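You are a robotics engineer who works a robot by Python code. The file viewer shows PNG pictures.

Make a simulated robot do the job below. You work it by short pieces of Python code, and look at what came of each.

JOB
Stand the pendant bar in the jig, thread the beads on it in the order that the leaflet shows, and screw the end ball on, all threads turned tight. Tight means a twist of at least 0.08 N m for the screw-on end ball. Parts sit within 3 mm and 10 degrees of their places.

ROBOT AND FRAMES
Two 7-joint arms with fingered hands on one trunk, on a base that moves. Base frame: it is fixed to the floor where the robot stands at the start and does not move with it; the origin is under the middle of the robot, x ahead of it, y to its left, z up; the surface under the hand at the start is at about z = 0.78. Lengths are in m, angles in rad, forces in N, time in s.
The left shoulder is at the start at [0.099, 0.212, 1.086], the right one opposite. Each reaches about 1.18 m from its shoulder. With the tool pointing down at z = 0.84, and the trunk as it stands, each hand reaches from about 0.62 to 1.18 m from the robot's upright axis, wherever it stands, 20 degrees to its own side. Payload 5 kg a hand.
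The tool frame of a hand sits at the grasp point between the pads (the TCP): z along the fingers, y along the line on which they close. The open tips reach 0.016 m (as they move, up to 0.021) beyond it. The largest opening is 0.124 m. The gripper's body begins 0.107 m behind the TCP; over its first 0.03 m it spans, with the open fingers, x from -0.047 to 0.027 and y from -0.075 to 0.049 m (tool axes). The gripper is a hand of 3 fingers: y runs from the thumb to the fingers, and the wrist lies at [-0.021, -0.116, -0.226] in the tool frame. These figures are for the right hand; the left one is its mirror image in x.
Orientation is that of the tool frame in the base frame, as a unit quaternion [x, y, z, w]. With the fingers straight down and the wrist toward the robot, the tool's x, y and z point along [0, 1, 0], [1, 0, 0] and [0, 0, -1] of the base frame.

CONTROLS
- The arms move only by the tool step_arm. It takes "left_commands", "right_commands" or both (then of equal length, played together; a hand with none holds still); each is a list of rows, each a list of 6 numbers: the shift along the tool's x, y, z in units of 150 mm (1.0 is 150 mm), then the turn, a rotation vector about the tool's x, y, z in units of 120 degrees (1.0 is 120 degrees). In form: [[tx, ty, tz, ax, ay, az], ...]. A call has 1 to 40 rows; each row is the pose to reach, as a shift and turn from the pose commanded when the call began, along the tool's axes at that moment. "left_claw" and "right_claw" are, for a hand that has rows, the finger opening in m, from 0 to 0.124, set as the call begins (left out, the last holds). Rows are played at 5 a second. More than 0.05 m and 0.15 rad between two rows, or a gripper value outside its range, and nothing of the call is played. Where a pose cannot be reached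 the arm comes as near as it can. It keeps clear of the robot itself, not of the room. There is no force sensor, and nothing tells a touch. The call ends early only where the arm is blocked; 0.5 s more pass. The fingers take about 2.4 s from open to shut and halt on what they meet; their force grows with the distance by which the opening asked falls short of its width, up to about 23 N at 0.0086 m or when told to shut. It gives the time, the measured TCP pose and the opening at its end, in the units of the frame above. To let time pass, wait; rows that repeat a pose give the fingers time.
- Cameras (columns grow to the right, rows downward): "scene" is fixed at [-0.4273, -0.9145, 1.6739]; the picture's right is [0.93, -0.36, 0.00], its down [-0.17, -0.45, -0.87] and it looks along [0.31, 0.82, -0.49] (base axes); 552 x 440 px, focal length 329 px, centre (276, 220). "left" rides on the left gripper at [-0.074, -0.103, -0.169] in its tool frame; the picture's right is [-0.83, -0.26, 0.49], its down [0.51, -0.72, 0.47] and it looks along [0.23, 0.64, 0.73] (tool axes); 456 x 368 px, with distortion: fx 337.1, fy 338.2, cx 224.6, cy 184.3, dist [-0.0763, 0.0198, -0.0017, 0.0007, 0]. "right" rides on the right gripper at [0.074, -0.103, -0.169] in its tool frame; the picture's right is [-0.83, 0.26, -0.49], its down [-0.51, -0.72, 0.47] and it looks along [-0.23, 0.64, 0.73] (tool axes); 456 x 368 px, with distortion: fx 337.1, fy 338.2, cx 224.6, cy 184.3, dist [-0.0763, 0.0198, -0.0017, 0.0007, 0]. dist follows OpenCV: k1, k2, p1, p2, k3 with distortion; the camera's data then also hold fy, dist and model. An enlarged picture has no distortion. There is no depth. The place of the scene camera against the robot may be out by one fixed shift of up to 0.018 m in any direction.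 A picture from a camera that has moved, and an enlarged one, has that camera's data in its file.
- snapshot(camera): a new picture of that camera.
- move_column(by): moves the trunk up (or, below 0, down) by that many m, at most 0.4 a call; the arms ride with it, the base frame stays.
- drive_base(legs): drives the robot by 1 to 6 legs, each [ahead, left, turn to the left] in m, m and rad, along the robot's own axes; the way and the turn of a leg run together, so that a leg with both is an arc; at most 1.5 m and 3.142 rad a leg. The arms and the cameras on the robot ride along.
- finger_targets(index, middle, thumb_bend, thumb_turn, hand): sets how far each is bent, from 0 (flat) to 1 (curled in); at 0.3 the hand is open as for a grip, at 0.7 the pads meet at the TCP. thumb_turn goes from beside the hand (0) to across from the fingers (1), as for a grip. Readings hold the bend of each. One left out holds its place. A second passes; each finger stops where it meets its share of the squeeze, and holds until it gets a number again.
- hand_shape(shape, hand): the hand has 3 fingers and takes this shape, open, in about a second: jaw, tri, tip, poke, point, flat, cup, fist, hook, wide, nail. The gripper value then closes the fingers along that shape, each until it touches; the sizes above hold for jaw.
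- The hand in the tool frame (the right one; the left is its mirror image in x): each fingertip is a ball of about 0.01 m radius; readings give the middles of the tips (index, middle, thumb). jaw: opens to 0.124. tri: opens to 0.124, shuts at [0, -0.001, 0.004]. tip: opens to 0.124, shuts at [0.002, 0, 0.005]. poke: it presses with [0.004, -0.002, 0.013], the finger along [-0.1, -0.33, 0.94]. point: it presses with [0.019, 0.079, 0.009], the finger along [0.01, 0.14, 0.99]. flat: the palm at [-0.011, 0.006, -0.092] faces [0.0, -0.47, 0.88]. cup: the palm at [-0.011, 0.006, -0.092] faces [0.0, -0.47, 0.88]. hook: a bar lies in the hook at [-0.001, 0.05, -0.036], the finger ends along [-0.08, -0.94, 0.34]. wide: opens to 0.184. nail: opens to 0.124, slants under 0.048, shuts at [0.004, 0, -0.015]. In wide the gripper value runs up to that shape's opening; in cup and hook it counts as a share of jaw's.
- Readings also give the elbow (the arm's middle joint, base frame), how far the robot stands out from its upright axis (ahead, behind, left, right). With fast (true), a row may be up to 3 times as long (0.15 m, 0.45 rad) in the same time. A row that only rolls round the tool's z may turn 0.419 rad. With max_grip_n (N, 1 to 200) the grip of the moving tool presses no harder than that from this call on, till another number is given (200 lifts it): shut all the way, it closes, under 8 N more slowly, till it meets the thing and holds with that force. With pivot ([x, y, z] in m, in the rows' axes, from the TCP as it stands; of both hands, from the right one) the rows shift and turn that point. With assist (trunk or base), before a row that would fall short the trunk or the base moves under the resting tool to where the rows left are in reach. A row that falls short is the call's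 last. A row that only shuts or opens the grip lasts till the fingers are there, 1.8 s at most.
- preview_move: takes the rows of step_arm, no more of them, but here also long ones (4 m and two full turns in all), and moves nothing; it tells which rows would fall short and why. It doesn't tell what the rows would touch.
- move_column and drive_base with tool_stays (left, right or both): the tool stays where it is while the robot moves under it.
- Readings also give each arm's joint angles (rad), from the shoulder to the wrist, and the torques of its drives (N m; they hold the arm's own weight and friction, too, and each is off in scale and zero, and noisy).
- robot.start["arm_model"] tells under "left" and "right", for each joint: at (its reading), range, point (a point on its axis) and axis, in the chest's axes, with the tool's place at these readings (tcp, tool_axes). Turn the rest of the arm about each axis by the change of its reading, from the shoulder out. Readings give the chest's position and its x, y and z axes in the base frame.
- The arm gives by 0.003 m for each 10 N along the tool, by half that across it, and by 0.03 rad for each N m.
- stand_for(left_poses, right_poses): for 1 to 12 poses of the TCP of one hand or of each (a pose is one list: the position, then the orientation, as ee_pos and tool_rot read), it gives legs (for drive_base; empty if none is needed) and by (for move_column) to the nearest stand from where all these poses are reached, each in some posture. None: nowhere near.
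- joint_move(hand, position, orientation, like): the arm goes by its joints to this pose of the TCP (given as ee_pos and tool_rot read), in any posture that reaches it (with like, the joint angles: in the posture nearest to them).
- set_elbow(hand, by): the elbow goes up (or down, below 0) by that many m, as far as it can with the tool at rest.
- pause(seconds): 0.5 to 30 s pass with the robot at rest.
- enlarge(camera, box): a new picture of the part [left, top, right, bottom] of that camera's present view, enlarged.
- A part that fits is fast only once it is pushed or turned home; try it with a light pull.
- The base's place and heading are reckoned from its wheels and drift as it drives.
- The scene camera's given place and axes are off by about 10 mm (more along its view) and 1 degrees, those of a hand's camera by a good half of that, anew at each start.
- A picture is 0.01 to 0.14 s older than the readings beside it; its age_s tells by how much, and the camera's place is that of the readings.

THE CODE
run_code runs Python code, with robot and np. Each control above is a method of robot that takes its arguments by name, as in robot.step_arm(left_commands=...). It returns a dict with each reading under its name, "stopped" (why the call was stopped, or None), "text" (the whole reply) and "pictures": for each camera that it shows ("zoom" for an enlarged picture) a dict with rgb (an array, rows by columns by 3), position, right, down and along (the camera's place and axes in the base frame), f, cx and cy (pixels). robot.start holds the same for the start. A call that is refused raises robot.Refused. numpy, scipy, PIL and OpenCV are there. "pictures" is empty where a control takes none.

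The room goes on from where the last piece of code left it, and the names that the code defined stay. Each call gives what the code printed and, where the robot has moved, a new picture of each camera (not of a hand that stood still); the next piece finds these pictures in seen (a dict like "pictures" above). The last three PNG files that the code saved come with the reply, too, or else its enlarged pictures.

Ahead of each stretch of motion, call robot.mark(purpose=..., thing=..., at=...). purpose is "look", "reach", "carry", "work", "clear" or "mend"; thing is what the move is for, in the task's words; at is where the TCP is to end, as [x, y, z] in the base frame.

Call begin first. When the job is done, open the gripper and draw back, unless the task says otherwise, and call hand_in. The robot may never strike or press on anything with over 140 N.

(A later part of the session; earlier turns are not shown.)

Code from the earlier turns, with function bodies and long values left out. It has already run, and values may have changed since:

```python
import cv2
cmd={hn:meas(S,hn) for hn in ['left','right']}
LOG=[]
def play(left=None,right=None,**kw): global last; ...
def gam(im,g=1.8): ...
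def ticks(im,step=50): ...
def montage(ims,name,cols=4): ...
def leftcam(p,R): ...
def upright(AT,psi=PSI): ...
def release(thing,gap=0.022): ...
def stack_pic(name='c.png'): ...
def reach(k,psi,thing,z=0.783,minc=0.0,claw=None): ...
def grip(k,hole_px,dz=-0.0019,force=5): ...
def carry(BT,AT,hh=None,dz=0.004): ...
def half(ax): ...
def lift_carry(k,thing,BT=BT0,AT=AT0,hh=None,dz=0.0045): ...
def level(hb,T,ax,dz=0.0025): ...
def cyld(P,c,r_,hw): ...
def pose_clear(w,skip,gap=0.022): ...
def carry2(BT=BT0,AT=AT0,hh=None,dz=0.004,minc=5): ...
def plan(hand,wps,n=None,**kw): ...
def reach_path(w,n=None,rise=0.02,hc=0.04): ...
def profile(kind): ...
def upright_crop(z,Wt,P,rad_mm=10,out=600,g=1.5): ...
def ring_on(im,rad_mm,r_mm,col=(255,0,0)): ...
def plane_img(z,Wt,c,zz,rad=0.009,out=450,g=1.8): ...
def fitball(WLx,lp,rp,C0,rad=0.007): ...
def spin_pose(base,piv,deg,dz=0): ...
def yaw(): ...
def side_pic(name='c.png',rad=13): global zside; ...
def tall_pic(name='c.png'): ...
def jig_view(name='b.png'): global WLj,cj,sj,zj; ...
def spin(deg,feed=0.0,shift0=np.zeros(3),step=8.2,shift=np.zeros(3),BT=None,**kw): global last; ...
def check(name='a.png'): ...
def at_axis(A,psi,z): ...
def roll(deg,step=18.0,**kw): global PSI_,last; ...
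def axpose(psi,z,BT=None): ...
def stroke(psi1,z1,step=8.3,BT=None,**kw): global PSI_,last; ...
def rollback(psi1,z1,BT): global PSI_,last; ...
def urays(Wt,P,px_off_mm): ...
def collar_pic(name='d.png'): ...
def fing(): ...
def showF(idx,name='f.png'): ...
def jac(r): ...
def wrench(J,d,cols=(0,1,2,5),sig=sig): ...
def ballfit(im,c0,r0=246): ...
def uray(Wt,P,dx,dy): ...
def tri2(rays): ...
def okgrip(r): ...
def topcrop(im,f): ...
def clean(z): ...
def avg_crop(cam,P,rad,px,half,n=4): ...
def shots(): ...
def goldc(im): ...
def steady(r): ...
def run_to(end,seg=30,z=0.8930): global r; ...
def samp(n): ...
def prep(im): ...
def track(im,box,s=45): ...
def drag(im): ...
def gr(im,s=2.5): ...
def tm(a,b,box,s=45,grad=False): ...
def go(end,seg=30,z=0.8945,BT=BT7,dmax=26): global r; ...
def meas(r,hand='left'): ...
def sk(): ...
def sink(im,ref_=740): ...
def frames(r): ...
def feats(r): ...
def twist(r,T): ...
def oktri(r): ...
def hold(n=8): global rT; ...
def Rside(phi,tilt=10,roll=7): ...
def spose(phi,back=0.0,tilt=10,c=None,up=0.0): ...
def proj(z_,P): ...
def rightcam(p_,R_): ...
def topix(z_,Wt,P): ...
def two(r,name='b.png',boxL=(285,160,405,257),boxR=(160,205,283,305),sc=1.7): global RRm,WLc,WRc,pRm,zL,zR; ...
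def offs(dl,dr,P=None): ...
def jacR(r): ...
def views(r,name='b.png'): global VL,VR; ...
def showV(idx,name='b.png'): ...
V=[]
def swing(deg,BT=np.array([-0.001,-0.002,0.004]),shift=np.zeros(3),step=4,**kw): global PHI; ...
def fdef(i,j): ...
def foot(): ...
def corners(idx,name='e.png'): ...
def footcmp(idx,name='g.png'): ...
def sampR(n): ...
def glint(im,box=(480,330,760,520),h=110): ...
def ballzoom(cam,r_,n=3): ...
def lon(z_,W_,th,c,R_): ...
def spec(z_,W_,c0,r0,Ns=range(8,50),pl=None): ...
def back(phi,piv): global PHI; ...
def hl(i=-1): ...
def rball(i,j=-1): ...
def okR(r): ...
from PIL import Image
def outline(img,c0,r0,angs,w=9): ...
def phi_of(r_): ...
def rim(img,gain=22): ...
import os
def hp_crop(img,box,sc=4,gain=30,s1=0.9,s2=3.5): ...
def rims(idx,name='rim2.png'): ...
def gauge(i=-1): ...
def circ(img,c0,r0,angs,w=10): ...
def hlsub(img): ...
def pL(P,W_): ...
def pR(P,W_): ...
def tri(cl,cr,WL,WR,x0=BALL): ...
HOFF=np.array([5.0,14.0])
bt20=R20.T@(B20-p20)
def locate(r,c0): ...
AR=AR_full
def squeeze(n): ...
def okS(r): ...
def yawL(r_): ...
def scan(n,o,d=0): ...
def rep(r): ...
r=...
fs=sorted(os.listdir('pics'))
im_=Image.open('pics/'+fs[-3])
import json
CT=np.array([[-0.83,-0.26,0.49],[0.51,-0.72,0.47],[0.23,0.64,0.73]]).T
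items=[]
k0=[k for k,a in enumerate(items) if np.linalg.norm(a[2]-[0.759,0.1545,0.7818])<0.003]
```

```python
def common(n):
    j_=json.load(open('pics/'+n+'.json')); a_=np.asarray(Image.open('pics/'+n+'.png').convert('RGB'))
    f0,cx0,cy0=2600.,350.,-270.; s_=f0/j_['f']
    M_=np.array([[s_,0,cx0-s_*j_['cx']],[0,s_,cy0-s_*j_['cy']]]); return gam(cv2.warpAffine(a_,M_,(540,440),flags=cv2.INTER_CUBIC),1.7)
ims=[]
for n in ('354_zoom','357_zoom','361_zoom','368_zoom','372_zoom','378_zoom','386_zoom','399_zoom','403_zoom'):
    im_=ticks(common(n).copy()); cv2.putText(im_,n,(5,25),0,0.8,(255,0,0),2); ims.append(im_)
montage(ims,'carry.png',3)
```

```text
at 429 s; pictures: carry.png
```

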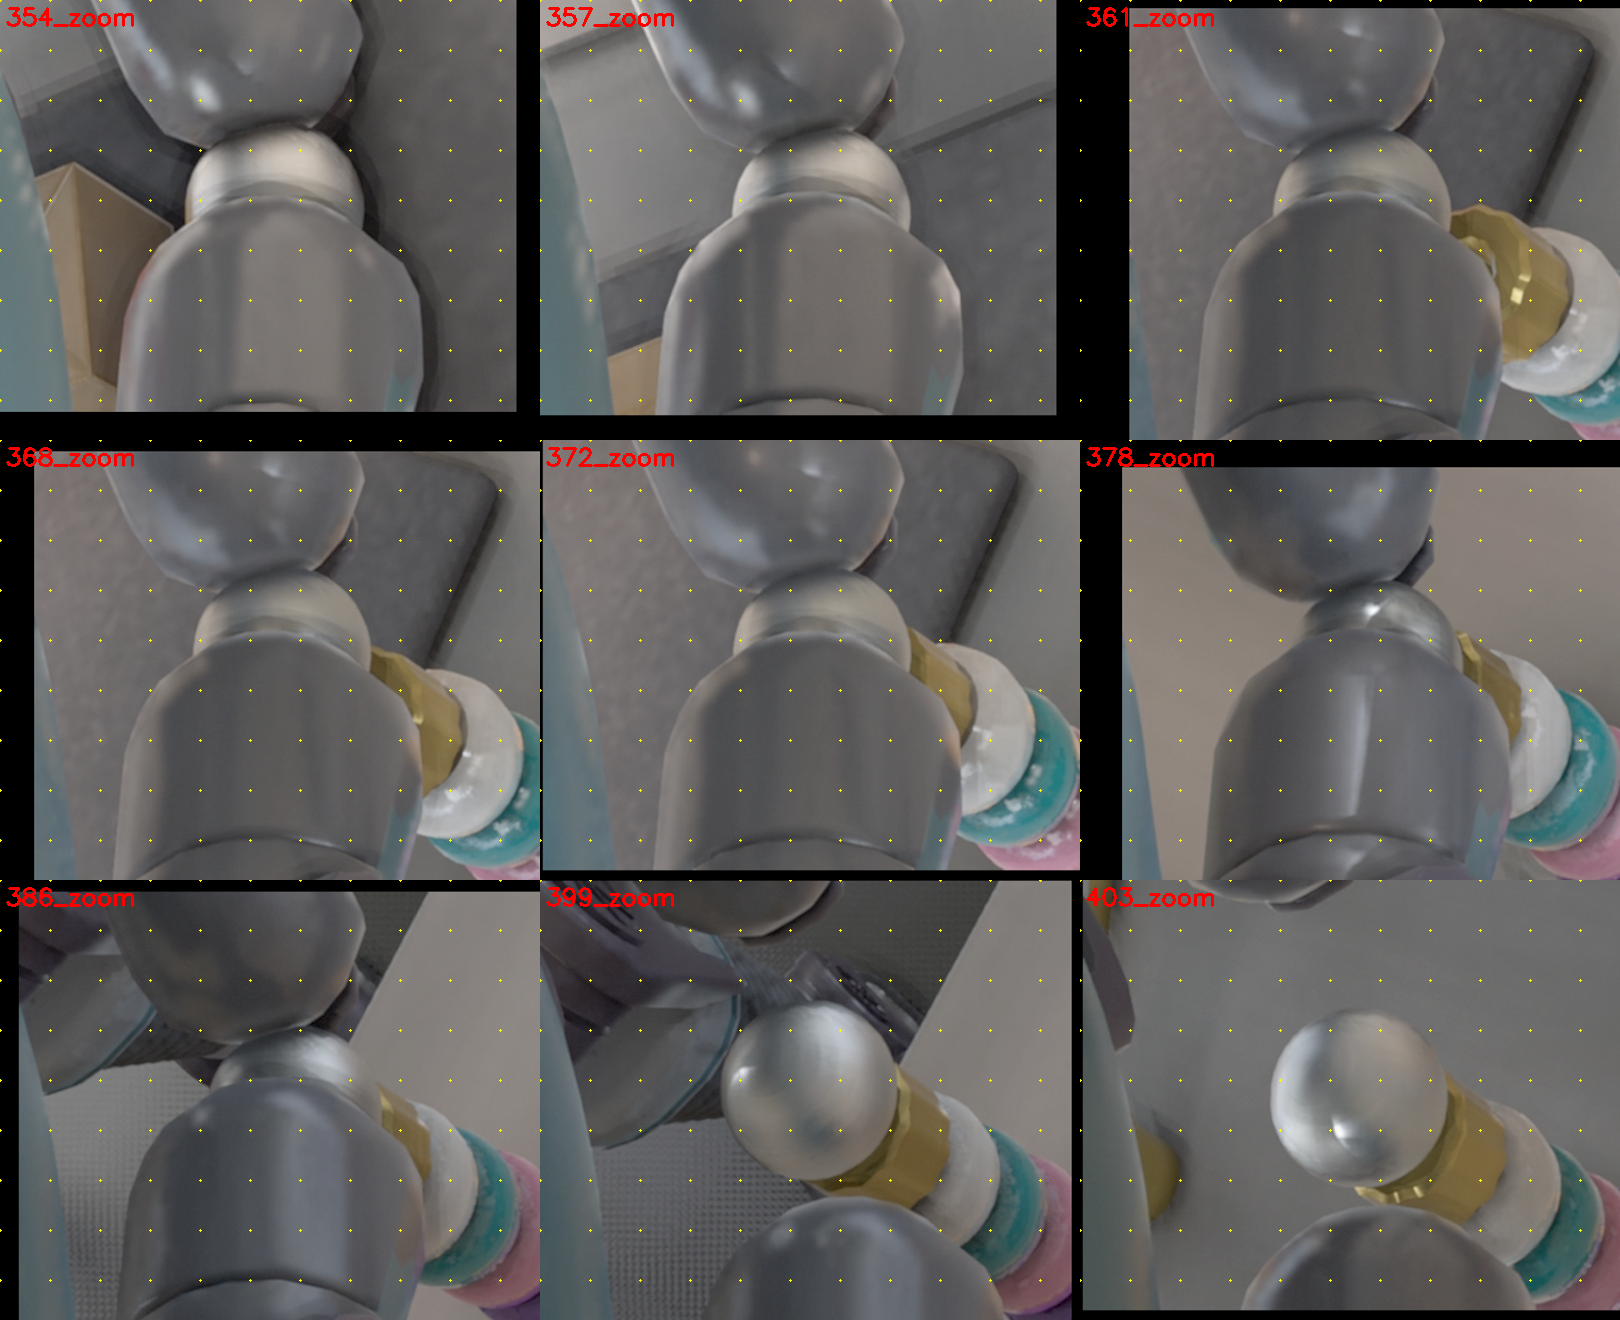

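View /workdir/runs/start0/carry.png

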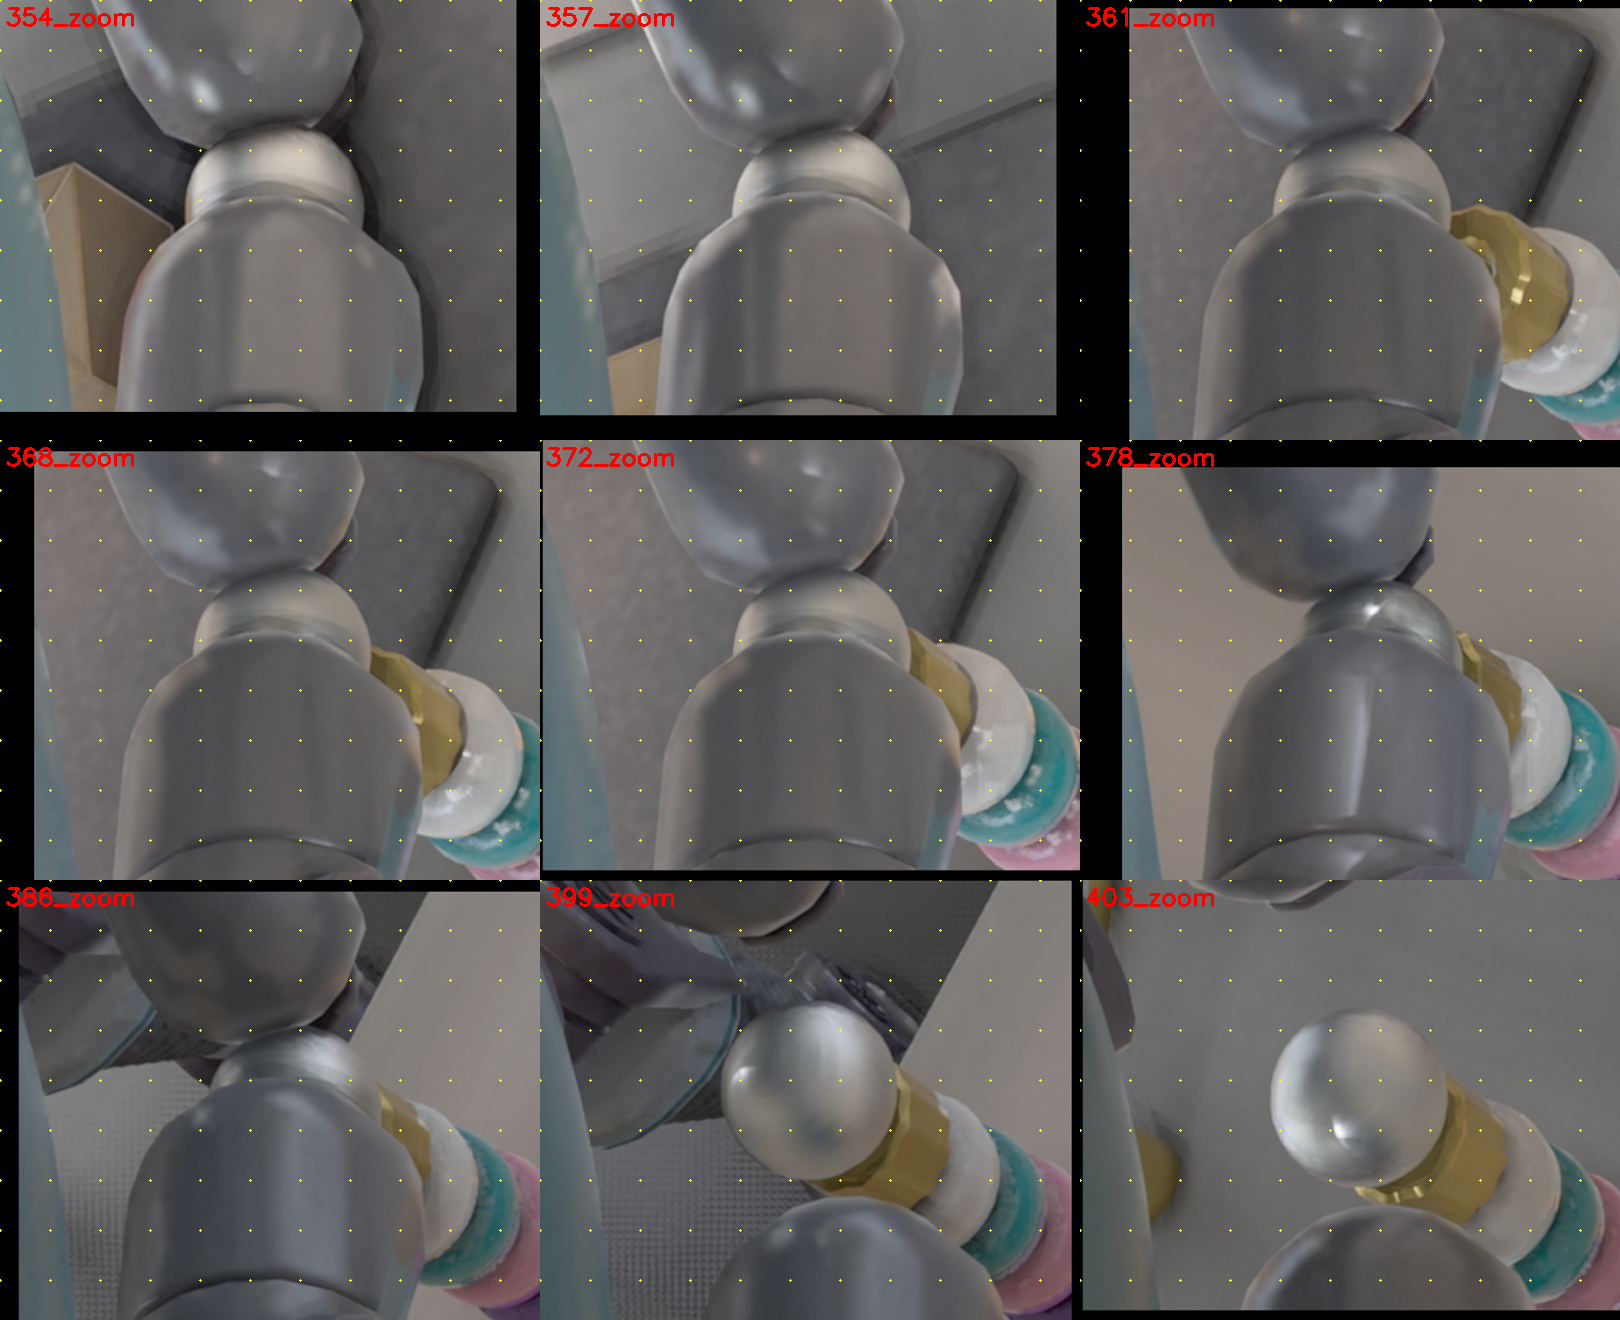

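```python
def yawof(n):
    j_=json.load(open('pics/'+n+'.json')); W_=np.c_[j_['right'],j_['down'],j_['along']]; R_=W_@np.linalg.inv(CT); return round(np.degrees(np.arctan2(R_[1,1],R_[0,1])))
for a in items:
    if 640<a[0]<1000 and 'zoom' in a[1]: print(a[1],np.round(a[2],4),yawof(a[1]),a[3:])
```

```text
645_zoom [0.6207 0.0056 0.8928] -97 (1554.7, 230.9, -93.1)
652_zoom [0.6195 0.0053 0.8918] -119 (1554.7, 230.9, -93.1)
667_zoom [0.6194 0.0053 0.8918] -119 (1554.7, 230.9, -93.1)
683_zoom [0.6199 0.0047 0.8899] -119 (1709.7, 254.3, -164.3)
689_zoom [0.6203 0.0063 0.8951] -119 (1554.7, 230.9, -93.1)
691_zoom [0.6196 0.0055 0.8941] -119 (1554.7, 230.9, -93.1)
693_zoom [0.6188 0.0049 0.8941] -139 (1554.7, 230.9, -93.1)
705_zoom [0.6182 0.0044 0.8929] -159 (1554.7, 230.9, -93.1)
717_zoom [0.6163 0.0071 0.8919] 151 (1554.7, 230.9, -93.1)
755_zoom [0.6168 0.0074 0.894 ] 62 (1709.7, 233.8, -164.3)
760_zoom [0.6171 0.0077 0.8938] 62 (1554.7, 230.9, -93.1)
762_zoom [0.6181 0.0086 0.8935] 32 (1554.7, 230.9, -93.1)
764_zoom [0.6193 0.007  0.8918] 2 (1554.7, 230.9, -93.1)
771_zoom [0.6184 0.0092 0.8926] 2 (1711.4, 244.1, -164.6)
778_zoom [0.6184 0.0092 0.8926] 2 (1554.7, 230.9, -93.1)
780_zoom [0.6184 0.0092 0.8926] 2 (1711.4, 244.1, -164.6)
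783_zoom [0.6196 0.0091 0.8926] 2 (1554.7, 230.9, -93.1)
788_zoom [0.618  0.0092 0.8952] 2 (1554.7, 230.9, -93.1)
792_zoom [0.6182 0.0093 0.8949] 2 (1554.7, 230.9, -93.1)
804_zoom [0.6188 0.0088 0.8951] -8 (1554.7, 230.9, -93.1)
813_zoom [0.62   0.009  0.8953] -18 (1554.7, 230.9, -93.1)
821_zoom [0.6183 0.0088 0.8944] -18 (1554.7, 230.9, -93.1)
824_zoom [0.6193 0.0102 0.8943] -28 (1554.7, 230.9, -93.1)
830_zoom [0.6192 0.0102 0.8944] -28 (1554.7, 230.9, -93.1)
846_zoom [0.6197 0.0101 0.8945] -28 (1554.7, 230.9, -93.1)
850_zoom [0.62   0.0101 0.8939] -53 (1554.7, 230.9, -93.1)
856_zoom [0.6214 0.0065 0.8939] -83 (1554.7, 230.9, -93.1)
858_zoom [0.6213 0.006  0.8967] -113 (1554.7, 230.9, -93.1)
860_zoom [0.6216 0.005  0.8953] -143 (1554.7, 230.9, -93.1)
864_zoom [0.6203 0.0044 0.897 ] -143 (1554.7, 230.9, -93.1)
866_zoom [0.6203 0.0045 0.897 ] -143 (1554.7, 230.9, -93.1)
868_zoom [0.6203 0.0045 0.897 ] -143 (1554.7, 230.9, -93.1)
870_zoom [0.6203 0.0045 0.897 ] -143 (1554.7, 230.9, -93.1)
873_zoom [0.6202 0.0045 0.8971] -143 (1554.7, 230.9, -93.1)
891_zoom [0.6217 0.0057 0.894 ] -143 (1554.7, 230.9, -93.1)
900_zoom [0.6152 0.0056 0.8931] 0 (1554.7, 230.9, -93.1)
901_zoom [0.6152 0.0056 0.8931] 0 (1711.4, 264.7, -154.1)
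906_zoom [0.6155 0.0055 0.8929] 0 (1554.7, 230.9, -93.1)
910_zoom [0.6174 0.0067 0.8937] 0 (1554.7, 230.9, -93.1)
914_zoom [0.6186 0.0053 0.8925] 0 (1554.7, 230.9, -93.1)
916_zoom [0.6163 0.0065 0.8931] -15 (1554.7, 230.9, -93.1)
920_zoom [0.6165 0.0067 0.8932] -15 (1554.7, 230.9, -93.1)
922_zoom [0.6165 0.0066 0.8932] -15 (1554.7, 230.9, -93.1)
924_zoom [0.6165 0.0066 0.8932] -15 (1554.7, 230.9, -93.1)
926_zoom [0.6165 0.0066 0.8932] -15 (1554.7, 230.9, -93.1)
928_zoom [0.6165 0.0066 0.8932] -15 (1554.7, 230.9, -93.1)
930_zoom [0.6165 0.0066 0.8932] -15 (1554.7, 230.9, -93.1)
932_zoom [0.6165 0.0066 0.8932] -15 (1554.7, 230.9, -93.1)
934_zoom [0.6165 0.0066 0.8932] -15 (1554.7, 230.9, -93.1)
938_zoom [0.6158 0.0063 0.8937] -24 (1554.7, 230.9, -93.1)
942_zoom [0.6158 0.0065 0.8937] -24 (1554.7, 230.9, -93.1)
944_zoom [0.6158 0.0065 0.8937] -24 (1554.7, 230.9, -93.1)
946_zoom [0.6158 0.0065 0.8936] -24 (1554.7, 230.9, -93.1)
948_zoom [0.6158 0.0065 0.8936] -24 (1554.7, 230.9, -93.1)
950_zoom [0.6158 0.0065 0.8936] -24 (1554.7, 230.9, -93.1)
952_zoom [0.6158 0.0065 0.8936] -24 (1554.7, 230.9, -93.1)
954_zoom [0.6158 0.0065 0.8936] -24 (1554.7, 230.9, -93.1)
956_zoom [0.6158 0.0065 0.8936] -24 (1554.7, 230.9, -93.1)
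958_zoom [0.6158 0.0065 0.8936] -24 (1554.7, 230.9, -93.1)
967_zoom [0.6158 0.0065 0.8936] -24 (491.0, 102.3, 282.6)
972_zoom [0.6447 0.058  0.9509] -24 (1187.2, -195.6, 72.9)
973_zoom [ 0.6339 -0.0309  0.9034] 47 (1233.2, 239.5, -75.1)
975_zoom [0.6447 0.058  0.9509] -24 (1564.2, -281.3, -93.2)
976_zoom [0.6149 0.0048 0.892 ] 47 (1554.7, 193.5, -93.1)
981_zoom [0.6447 0.0581 0.9509] -24 (1564.2, -281.3, -93.2)
982_zoom [0.6161 0.0074 0.8944] 47 (1554.7, 193.5, -93.1)
984_zoom [0.6447 0.0581 0.9509] -24 (1857.6, -361.6, -167.2)
985_zoom [0.6161 0.0074 0.8944] 47 (1554.7, 193.5, -93.1)
987_zoom [0.6448 0.0581 0.9508] -24 (1857.6, -361.6, -167.2)
988_zoom [0.6156 0.0064 0.8933] 47 (1554.7, 193.5, -93.1)
991_zoom [0.6448 0.0581 0.9509] -24 (1857.6, -361.6, -167.2)
992_zoom [0.6154 0.0067 0.8933] 47 (1554.7, 193.5, -93.1)
996_zoom [0.6447 0.0581 0.9509] -24 (1857.6, -361.6, -167.2)
997_zoom [0.6119 0.0079 0.8915] 47 (1554.7, 193.5, -93.1)
at 429 s; pictures: none, as the robot has not moved
```

```python
def ld(n): return cv2.resize(gam(np.asarray(Image.open(f'pics/{n}_zoom.png').convert('RGB')),1.8),None,fx=1.7,fy=1.7,interpolation=cv2.INTER_CUBIC)
ims=[]
for n in (792,804,813,821,824,830,846,850,856,858,860,870,914,916,934,938,958):
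    im_=ticks(ld(n)[60:600,130:640].copy()); cv2.putText(im_,f'{n} yaw {yawof(str(n)+"_zoom")}',(5,25),0,0.8,(255,0,0),2); ims.append(im_)
montage(ims[:12],'top1.png',4); montage(ims[12:],'top2.png',3)
```

```text
at 429 s; pictures: top2.png
```

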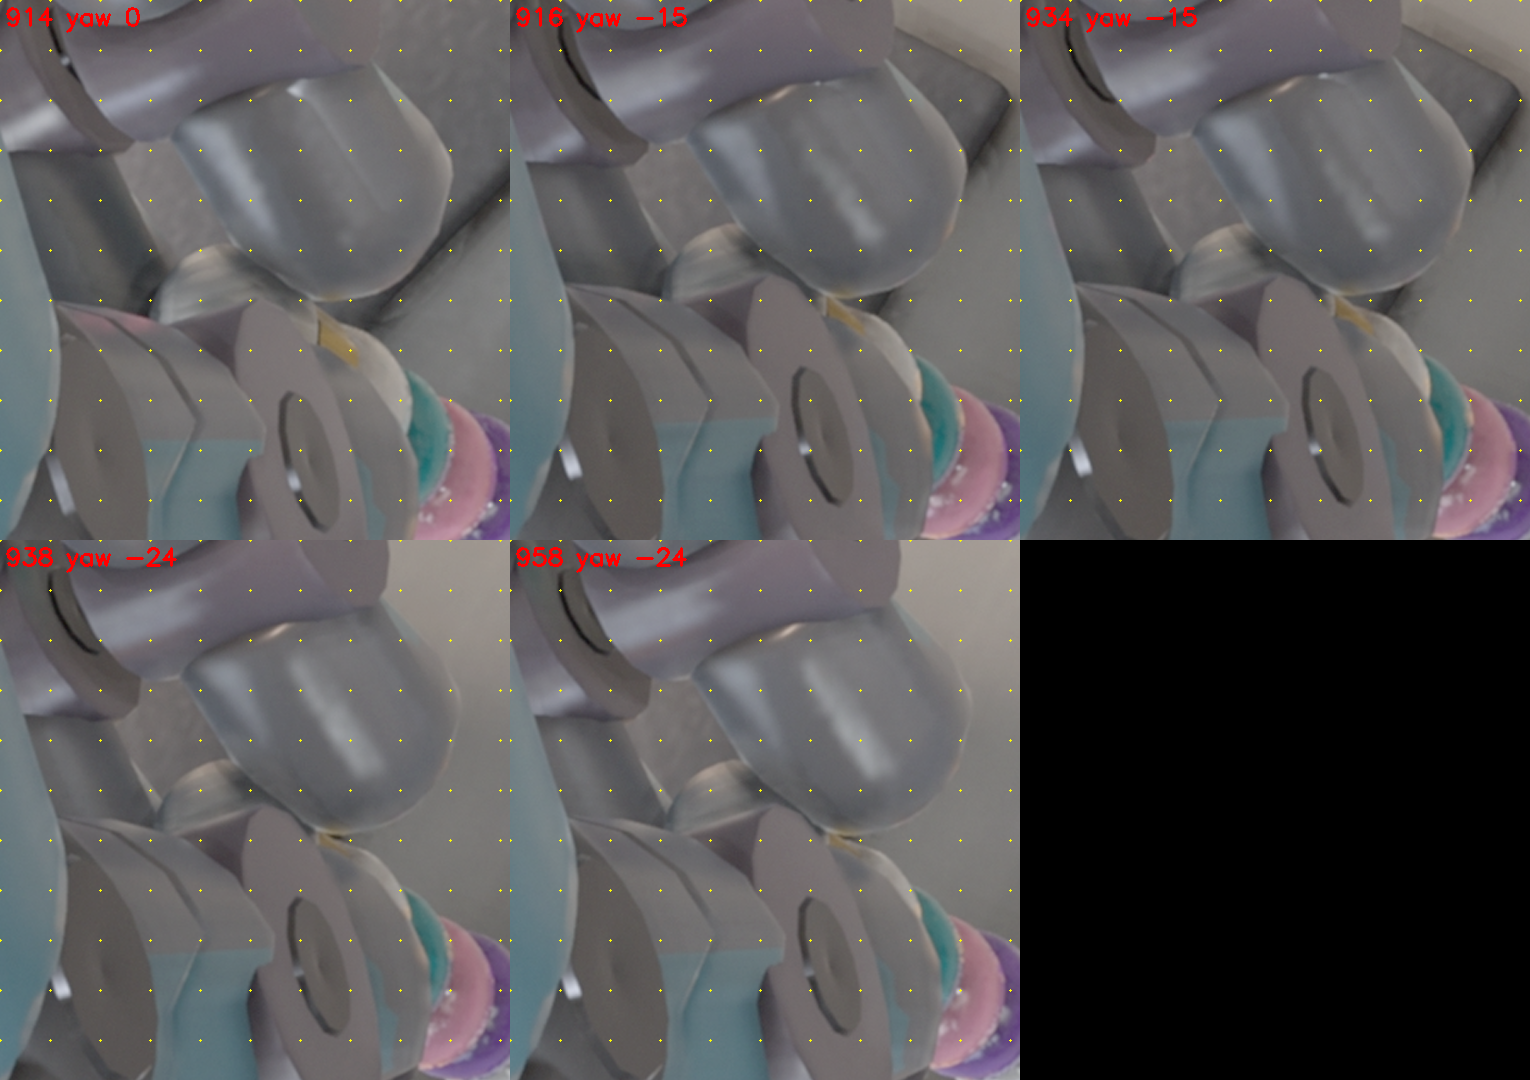

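View /workdir/runs/start0/top1.png

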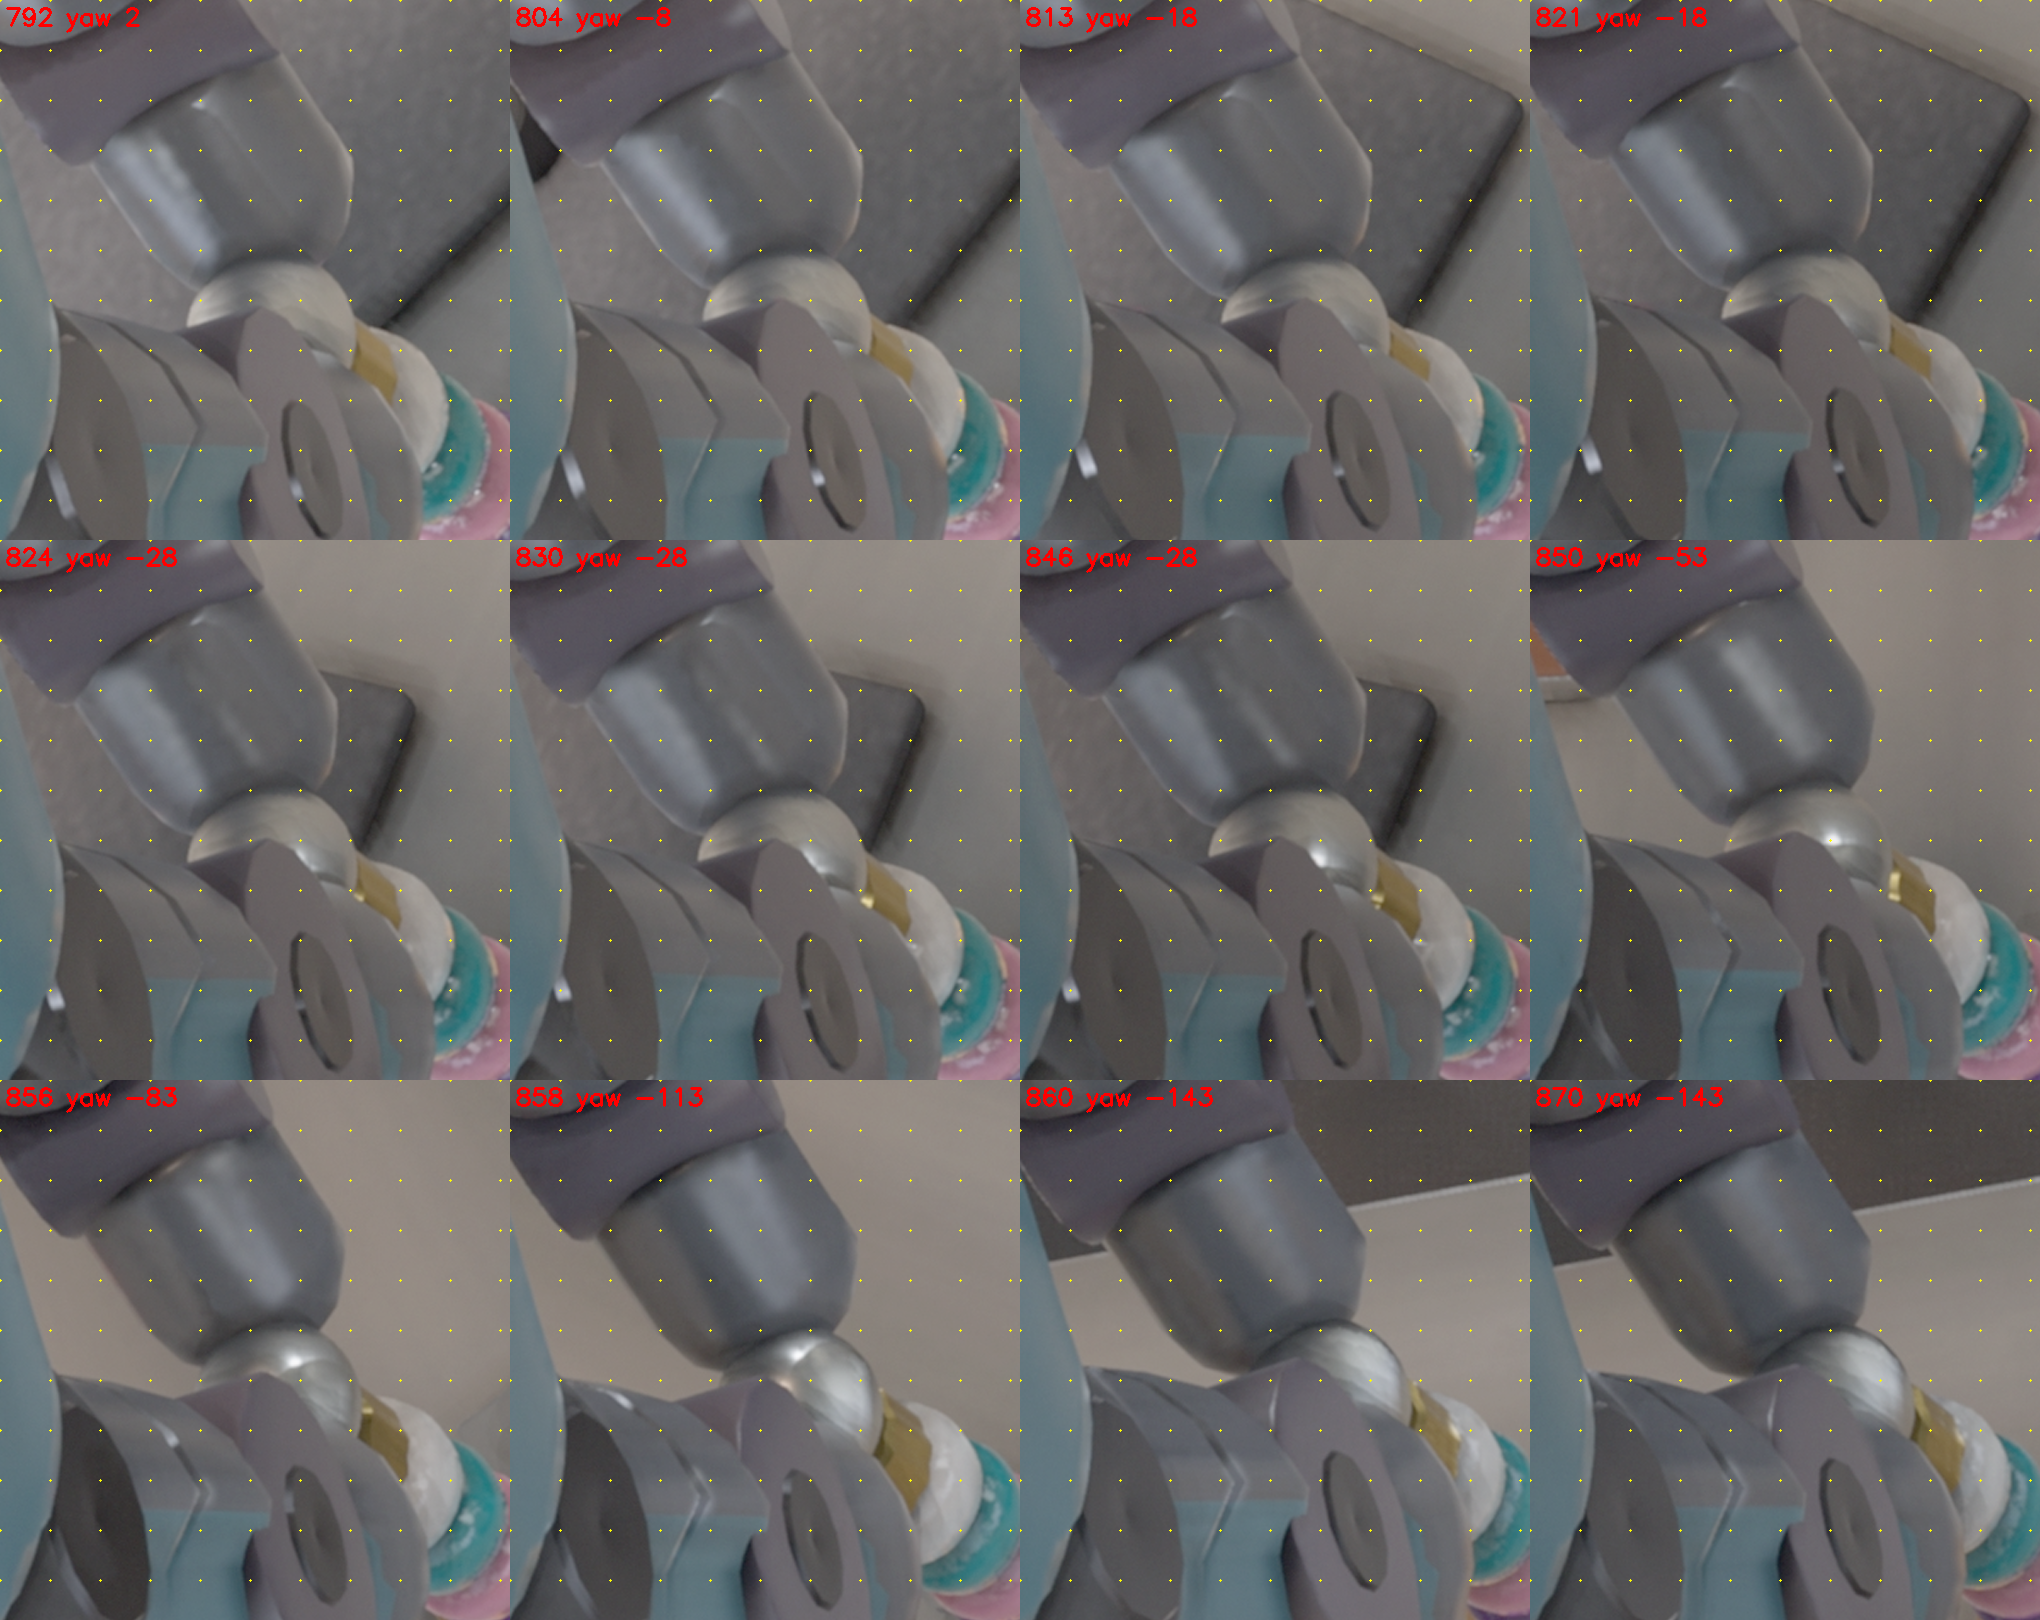

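```python
a0=ld(792)
for n in (792,804,813,821,824,830,846,850,856,858,860,864,866,868,870,873):
    b0=ld(n); print(n,yawof(f'{n}_zoom'),'thumb',tm(a0,b0,(250,440,480,600),45,True).round(1),'index',tm(a0,b0,(200,60,470,250),45,True).round(1),'ball',tm(a0,b0,(350,330,480,400),40,True).round(1))
a0=ld(914)
for n in (914,916,920,926,934,938,942,950,958):
    b0=ld(n); print(n,yawof(f'{n}_zoom'),'thumb',tm(a0,b0,(250,400,480,590),45,True).round(1),'index',tm(a0,b0,(300,80,540,230),45,True).round(1))
```

```text
792 2 thumb [ 0. -0.  1.] index [-0. -0.  1.] ball [-0.  0.  1.]
804 -8 thumb [ 11.4 -10.5   0.9] index [ 0.7 -2.   0.8] ball [ 5.9 -6.1  0.9]
813 -18 thumb [ 23.1 -13.8   0.8] index [-3.6  2.   0.7] ball [13.4 -2.2  0.8]
821 -18 thumb [ 13.6 -16.    0.8] index [-12.9  -8.5   0.7] ball [ 5.  -7.9  0.8]
824 -28 thumb [ 8.5 -8.4  0.7] index [-16.6  -7.1   0.7] ball [ 3.3 -7.   0.7]
830 -28 thumb [  4.1 -10.    0.8] index [-16.5  -7.3   0.7] ball [ 1.7 -5.8  0.7]
846 -28 thumb [ -0.9 -11.1   0.8] index [ -8.  -12.2   0.7] ball [ 1.3 -9.   0.6]
850 -53 thumb [  6.2 -16.    0.7] index [ -5.4 -14.2   0.6] ball [-32.1  -2.7   0.3]
856 -83 thumb [  3.6 -14.2   0.6] index [ -3.9 -13.8   0.6] ball [-19.3   0.2   0.3]
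858 -113 thumb [-7.7 -9.1  0.7] index [  0.1 -12.    0.6] ball [-4.4 -3.9  0.4]
860 -143 thumb [ 21.8 -29.7   0.7] index [-9.2 -7.3  0.6] ball [ 27.9 -10.    0.5]
864 -143 thumb [ 19.7 -26.2   0.7] index [-12.2  -2.1   0.6] ball [25.  -8.   0.5]
866 -143 thumb [ 10.  -22.3   0.7] index [-12.8  -2.2   0.6] ball [ 15.7 -12.7   0.5]
868 -143 thumb [  8.9 -21.7   0.7] index [-12.9  -2.3   0.6] ball [ 15.5 -12.6   0.5]
870 -143 thumb [  8.3 -21.4   0.7] index [-12.9  -2.3   0.6] ball [ 16.4 -12.4   0.5]
873 -143 thumb [  0.6 -17.2   0.8] index [-12.7  -1.8   0.6] ball [18.7 -3.7  0.5]
914 0 thumb [ 0. -0.  1.] index [-0.  0.  1.]
916 -15 thumb [  2.8 -25.7   0.8] index [6.9 0.9 0.7]
920 -15 thumb [  3.1 -25.7   0.8] index [ 0.9 -6.2  0.7]
926 -15 thumb [  3.1 -25.7   0.8] index [ 0.9 -6.4  0.7]
934 -15 thumb [  3.1 -25.7   0.8] index [ 0.9 -6.4  0.7]
938 -24 thumb [  9.1 -32.1   0.7] index [12.8 -1.7  0.5]
942 -24 thumb [  9.9 -32.5   0.7] index [13.4 -1.6  0.5]
950 -24 thumb [  9.8 -32.5   0.7] index [13.5 -1.7  0.5]
958 -24 thumb [  9.8 -32.5   0.7] index [13.5 -1.8  0.5]
at 429 s; pictures: none, as the robot has not moved
```

```python
Bn,btn=locate(r,(434,412)); print('off in tool mm',np.round((btn-bt20)*1000,1), 'cmd',cmd['right'][0],'meas',r['right_ee_pos'])
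# in-hand place of the ball in the earlier open views
for i,c in ((4,375.0),(16,399.9),(20,403.8),(36,419.6)):
    r_=[x for x in LOG if x['clock']==c][0]
    cr=circ(V[i][1],(428,405),93,AR); B_,res=tri(hlsub(V[i][0])+HOFF,cr[:2],leftcam(*meas(r_,'left')),rightcam(*meas(r_,'right')))
    p_,R_=meas(r_,'right'); print(i,cr,np.round((R_.T@(B_-p_)-bt20)*1000,1),res)
```

```text
ball [0.6173 0.0053 0.886 ] [-3.7 -3.7  0.1  5.3] in tool [-2.3  0.9  2.3] circle [433.3 413.5  93. ]
off in tool mm [ 0.  -0.3 -1.1] cmd [0.617  0.0036 0.8883] meas [0.617, 0.0034, 0.8887]
4 [429.1 409.7  92.9] [-0.2 -0.1  0.1] [-11.5  -6.2  -0.3  13.2]
16 [421.9 401.7  93.6] [ 1.3 -0.7 -1.4] [-11.3  -4.1  -0.7  12. ]
20 [428.3 408.   93.1] [0. 0. 0.] [-10.9  -4.   -0.7  11.7]
36 [435.5 397.1  92.9] [ 0.1  1.1 -0.9] [-4.6 -3.8  0.   6. ]
at 429 s; pictures: none, as the robot has not moved
```

```python
p_,R_=cmd['right']; tgt=p_+[0,0,0.0005]
robot.mark(purpose='work',thing='screw-on end ball',at=[float(x) for x in tgt])
I6=len(V)-1
r=play(right=[(tgt,R_)],right_claw=0.0,max_grip_n=4); views(r)
def st(r): print('   hl',np.round(hlsub(V[-1][0]),1),'ball in hand',rball(22),'gauge',gauge(),'fing',fdef(21,-1),'mid',r['right_fingertips'][1][2],r['right_joint torques'])
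st(r)
if okS(r) and r['right_fingertips'][0][1]<0.016:
    r=play(right=[cmd['right']],right_claw=0.0,max_grip_n=7); views(r); st(r)
showV([22,-1],'b.png')
```

```text
t 431.1 stopped None right pos [0.6165 0.0011 0.8892] err mm [-0.5 -2.5  0.4] rot err deg [0.12 0.03 0.18] gap 0.0078 elbow [0.2898, -0.5968, 0.8583]
   q [1.279, 0.993, -0.859, 2.243, -1.864, 0.396, -1.73] tips [[0.0033, 0.0135, 0.0055], [-0.0128, -0.004, -0.0643], [-0.0001, -0.017, 0.0043]]
   hl [371.8 318.9] ball in hand [14.   4.3  0.9] gauge 1.24 fing [array([-2.3,  8.2,  0.7]), array([ 1.9, -2.9,  0.9])] mid -0.0643 [25.42, 9.81, 12.91, 7.81, -0.46, -1.22, -0.31]
t 431.9 stopped None right pos [0.6165 0.0011 0.8894] err mm [-0.5 -2.5  0.6] rot err deg [0.12 0.03 0.18] gap 0.0074 elbow [0.2898, -0.5968, 0.8583]
   q [1.279, 0.993, -0.859, 2.243, -1.862, 0.396, -1.73] tips [[0.0031, 0.0116, 0.0054], [-0.0121, -0.0044, -0.0682], [0.0005, -0.0156, 0.0045]]
   hl [374.6 317.8] ball in hand [15.   9.7  0.7] gauge 2.52 fing [array([ 0.5, 12.5,  0.7]), array([  2.5, -12.4,   0.8])] mid -0.0682 [25.31, 9.78, 12.55, 7.48, -0.39, -1.16, -0.42]
at 432 s; pictures: scene, right, b.png
```

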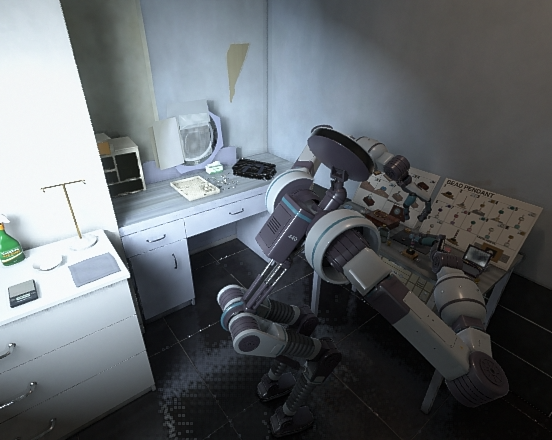

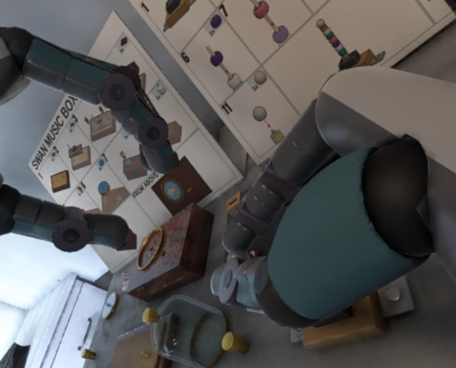

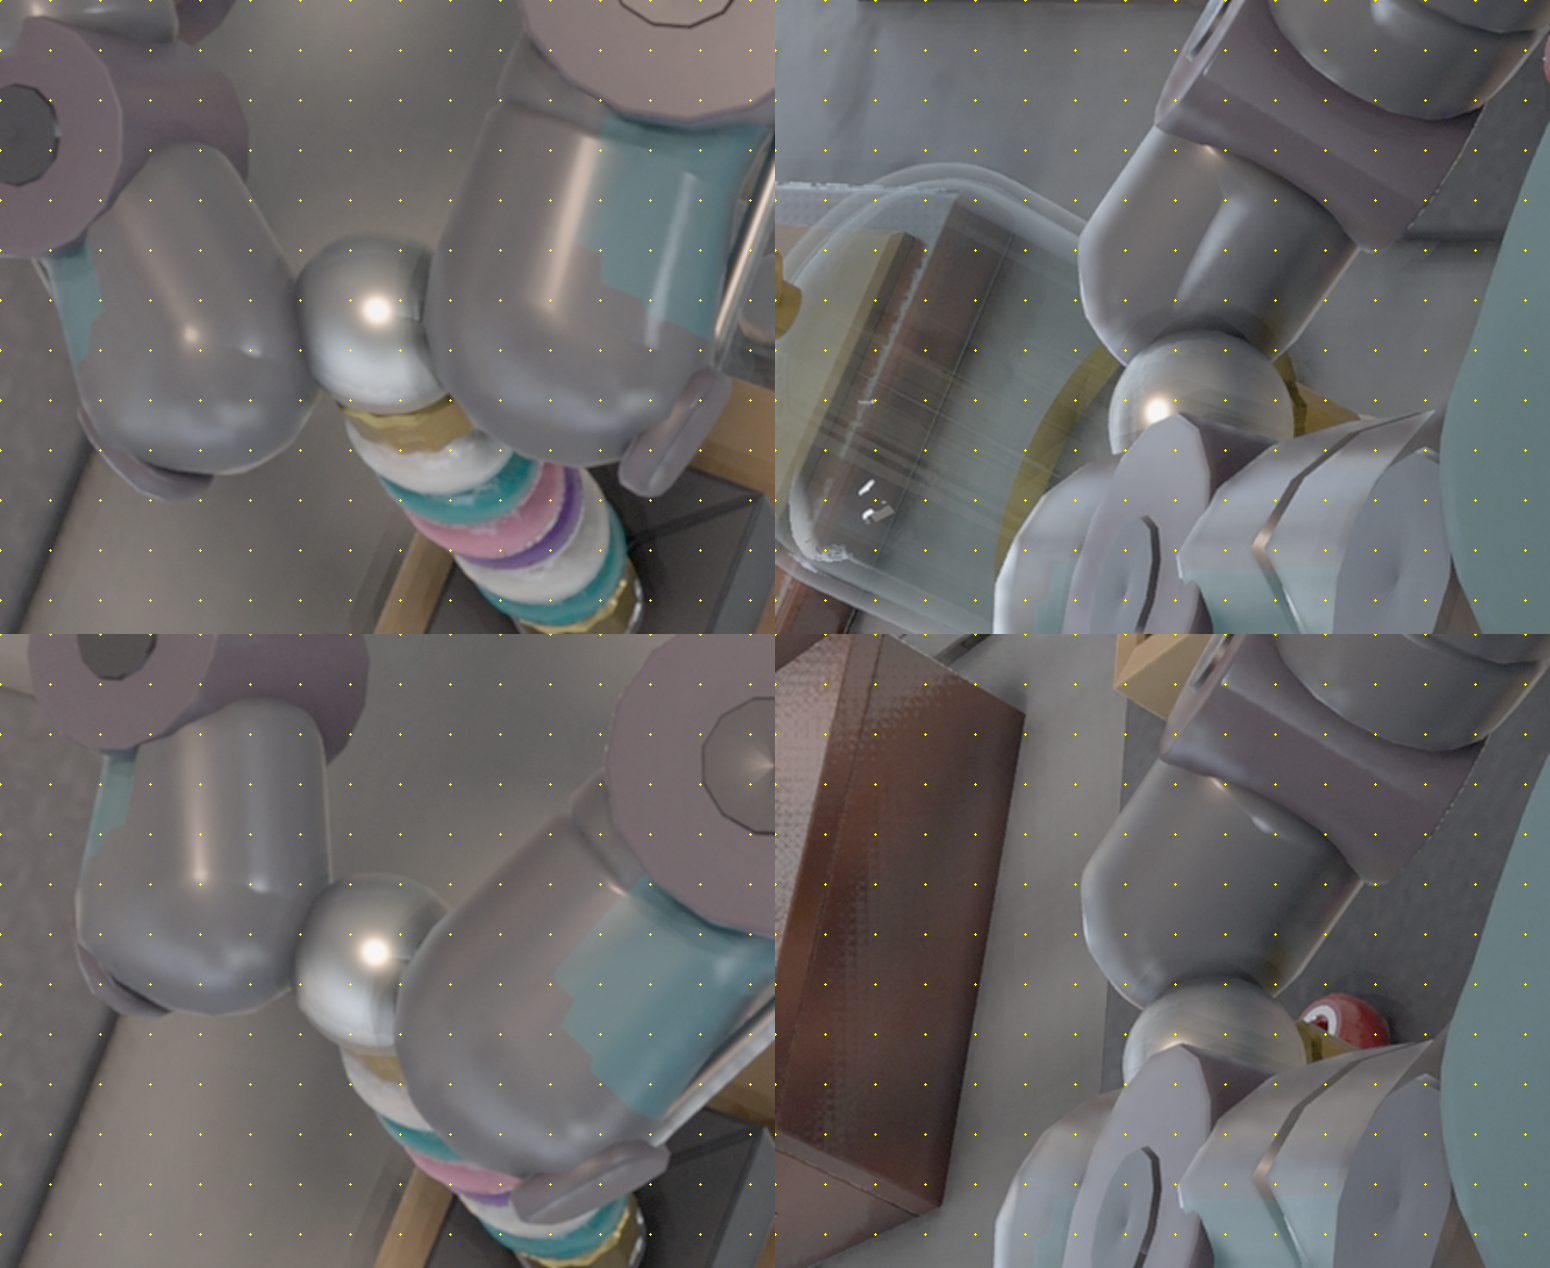

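```python
I7=len(V)-1
def calm(r,lim=12): return okS(r) and np.linalg.norm(rball(I7)[:2])<lim
for n_ in (11,15):
    r=play(right=[cmd['right']],right_claw=0.0,max_grip_n=n_); views(r); st(r)
    if not calm(r): print('stop'); break
else:
    r=robot.pause(seconds=1.0); views(r); st(r)
showV([I7,-1],'b.png')
```

```text
t 432.4 stopped None right pos [0.6165 0.0011 0.8895] err mm [-0.5 -2.5  0.7] rot err deg [0.12 0.03 0.18] gap 0.0064 elbow [0.2898, -0.5968, 0.8583]
   q [1.279, 0.993, -0.859, 2.243, -1.862, 0.396, -1.728] tips [[0.0031, 0.0116, 0.0054], [-0.0125, -0.0027, -0.0705], [-0.0009, -0.0156, 0.0035]]
   hl [372.9 315.8] ball in hand [16.3 13.1  0.6] gauge 3.62 fing [array([-2.7, 18.1,  0.7]), array([  5.1, -15.9,   0.9])] mid -0.0705 [24.52, 9.76, 12.6, 7.54, -0.53, -1.01, -0.36]
t 432.9 stopped None right pos [0.6164 0.0011 0.8895] err mm [-0.6 -2.5  0.7] rot err deg [0.12 0.03 0.18] gap 0.0061 elbow [0.2898, -0.5968, 0.8583]
   q [1.279, 0.993, -0.859, 2.243, -1.864, 0.396, -1.728] tips [[0.0031, 0.0116, 0.0054], [-0.0125, -0.0027, -0.0705], [-0.0009, -0.0156, 0.0035]]
   hl [374.2 315.3] ball in hand [15.9 15.7  0.7] gauge 4.42 fing [array([-6.1, 22.2,  0.7]), array([  5.2, -18.7,   0.9])] mid -0.0705 [24.61, 9.75, 12.24, 7.36, -0.44, -0.92, -0.39]
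   hl [382.3 313. ] ball in hand [18.1 20.2  0.6] gauge 3.5 fing [array([-3.3, 22. ,  0.7]), array([  5.3, -10.5,   0.8])] mid -0.0705 [24.67, 10.06, 12.31, 7.11, -0.48, -0.95, -0.41]
at 434 s; pictures: scene, b.png
```

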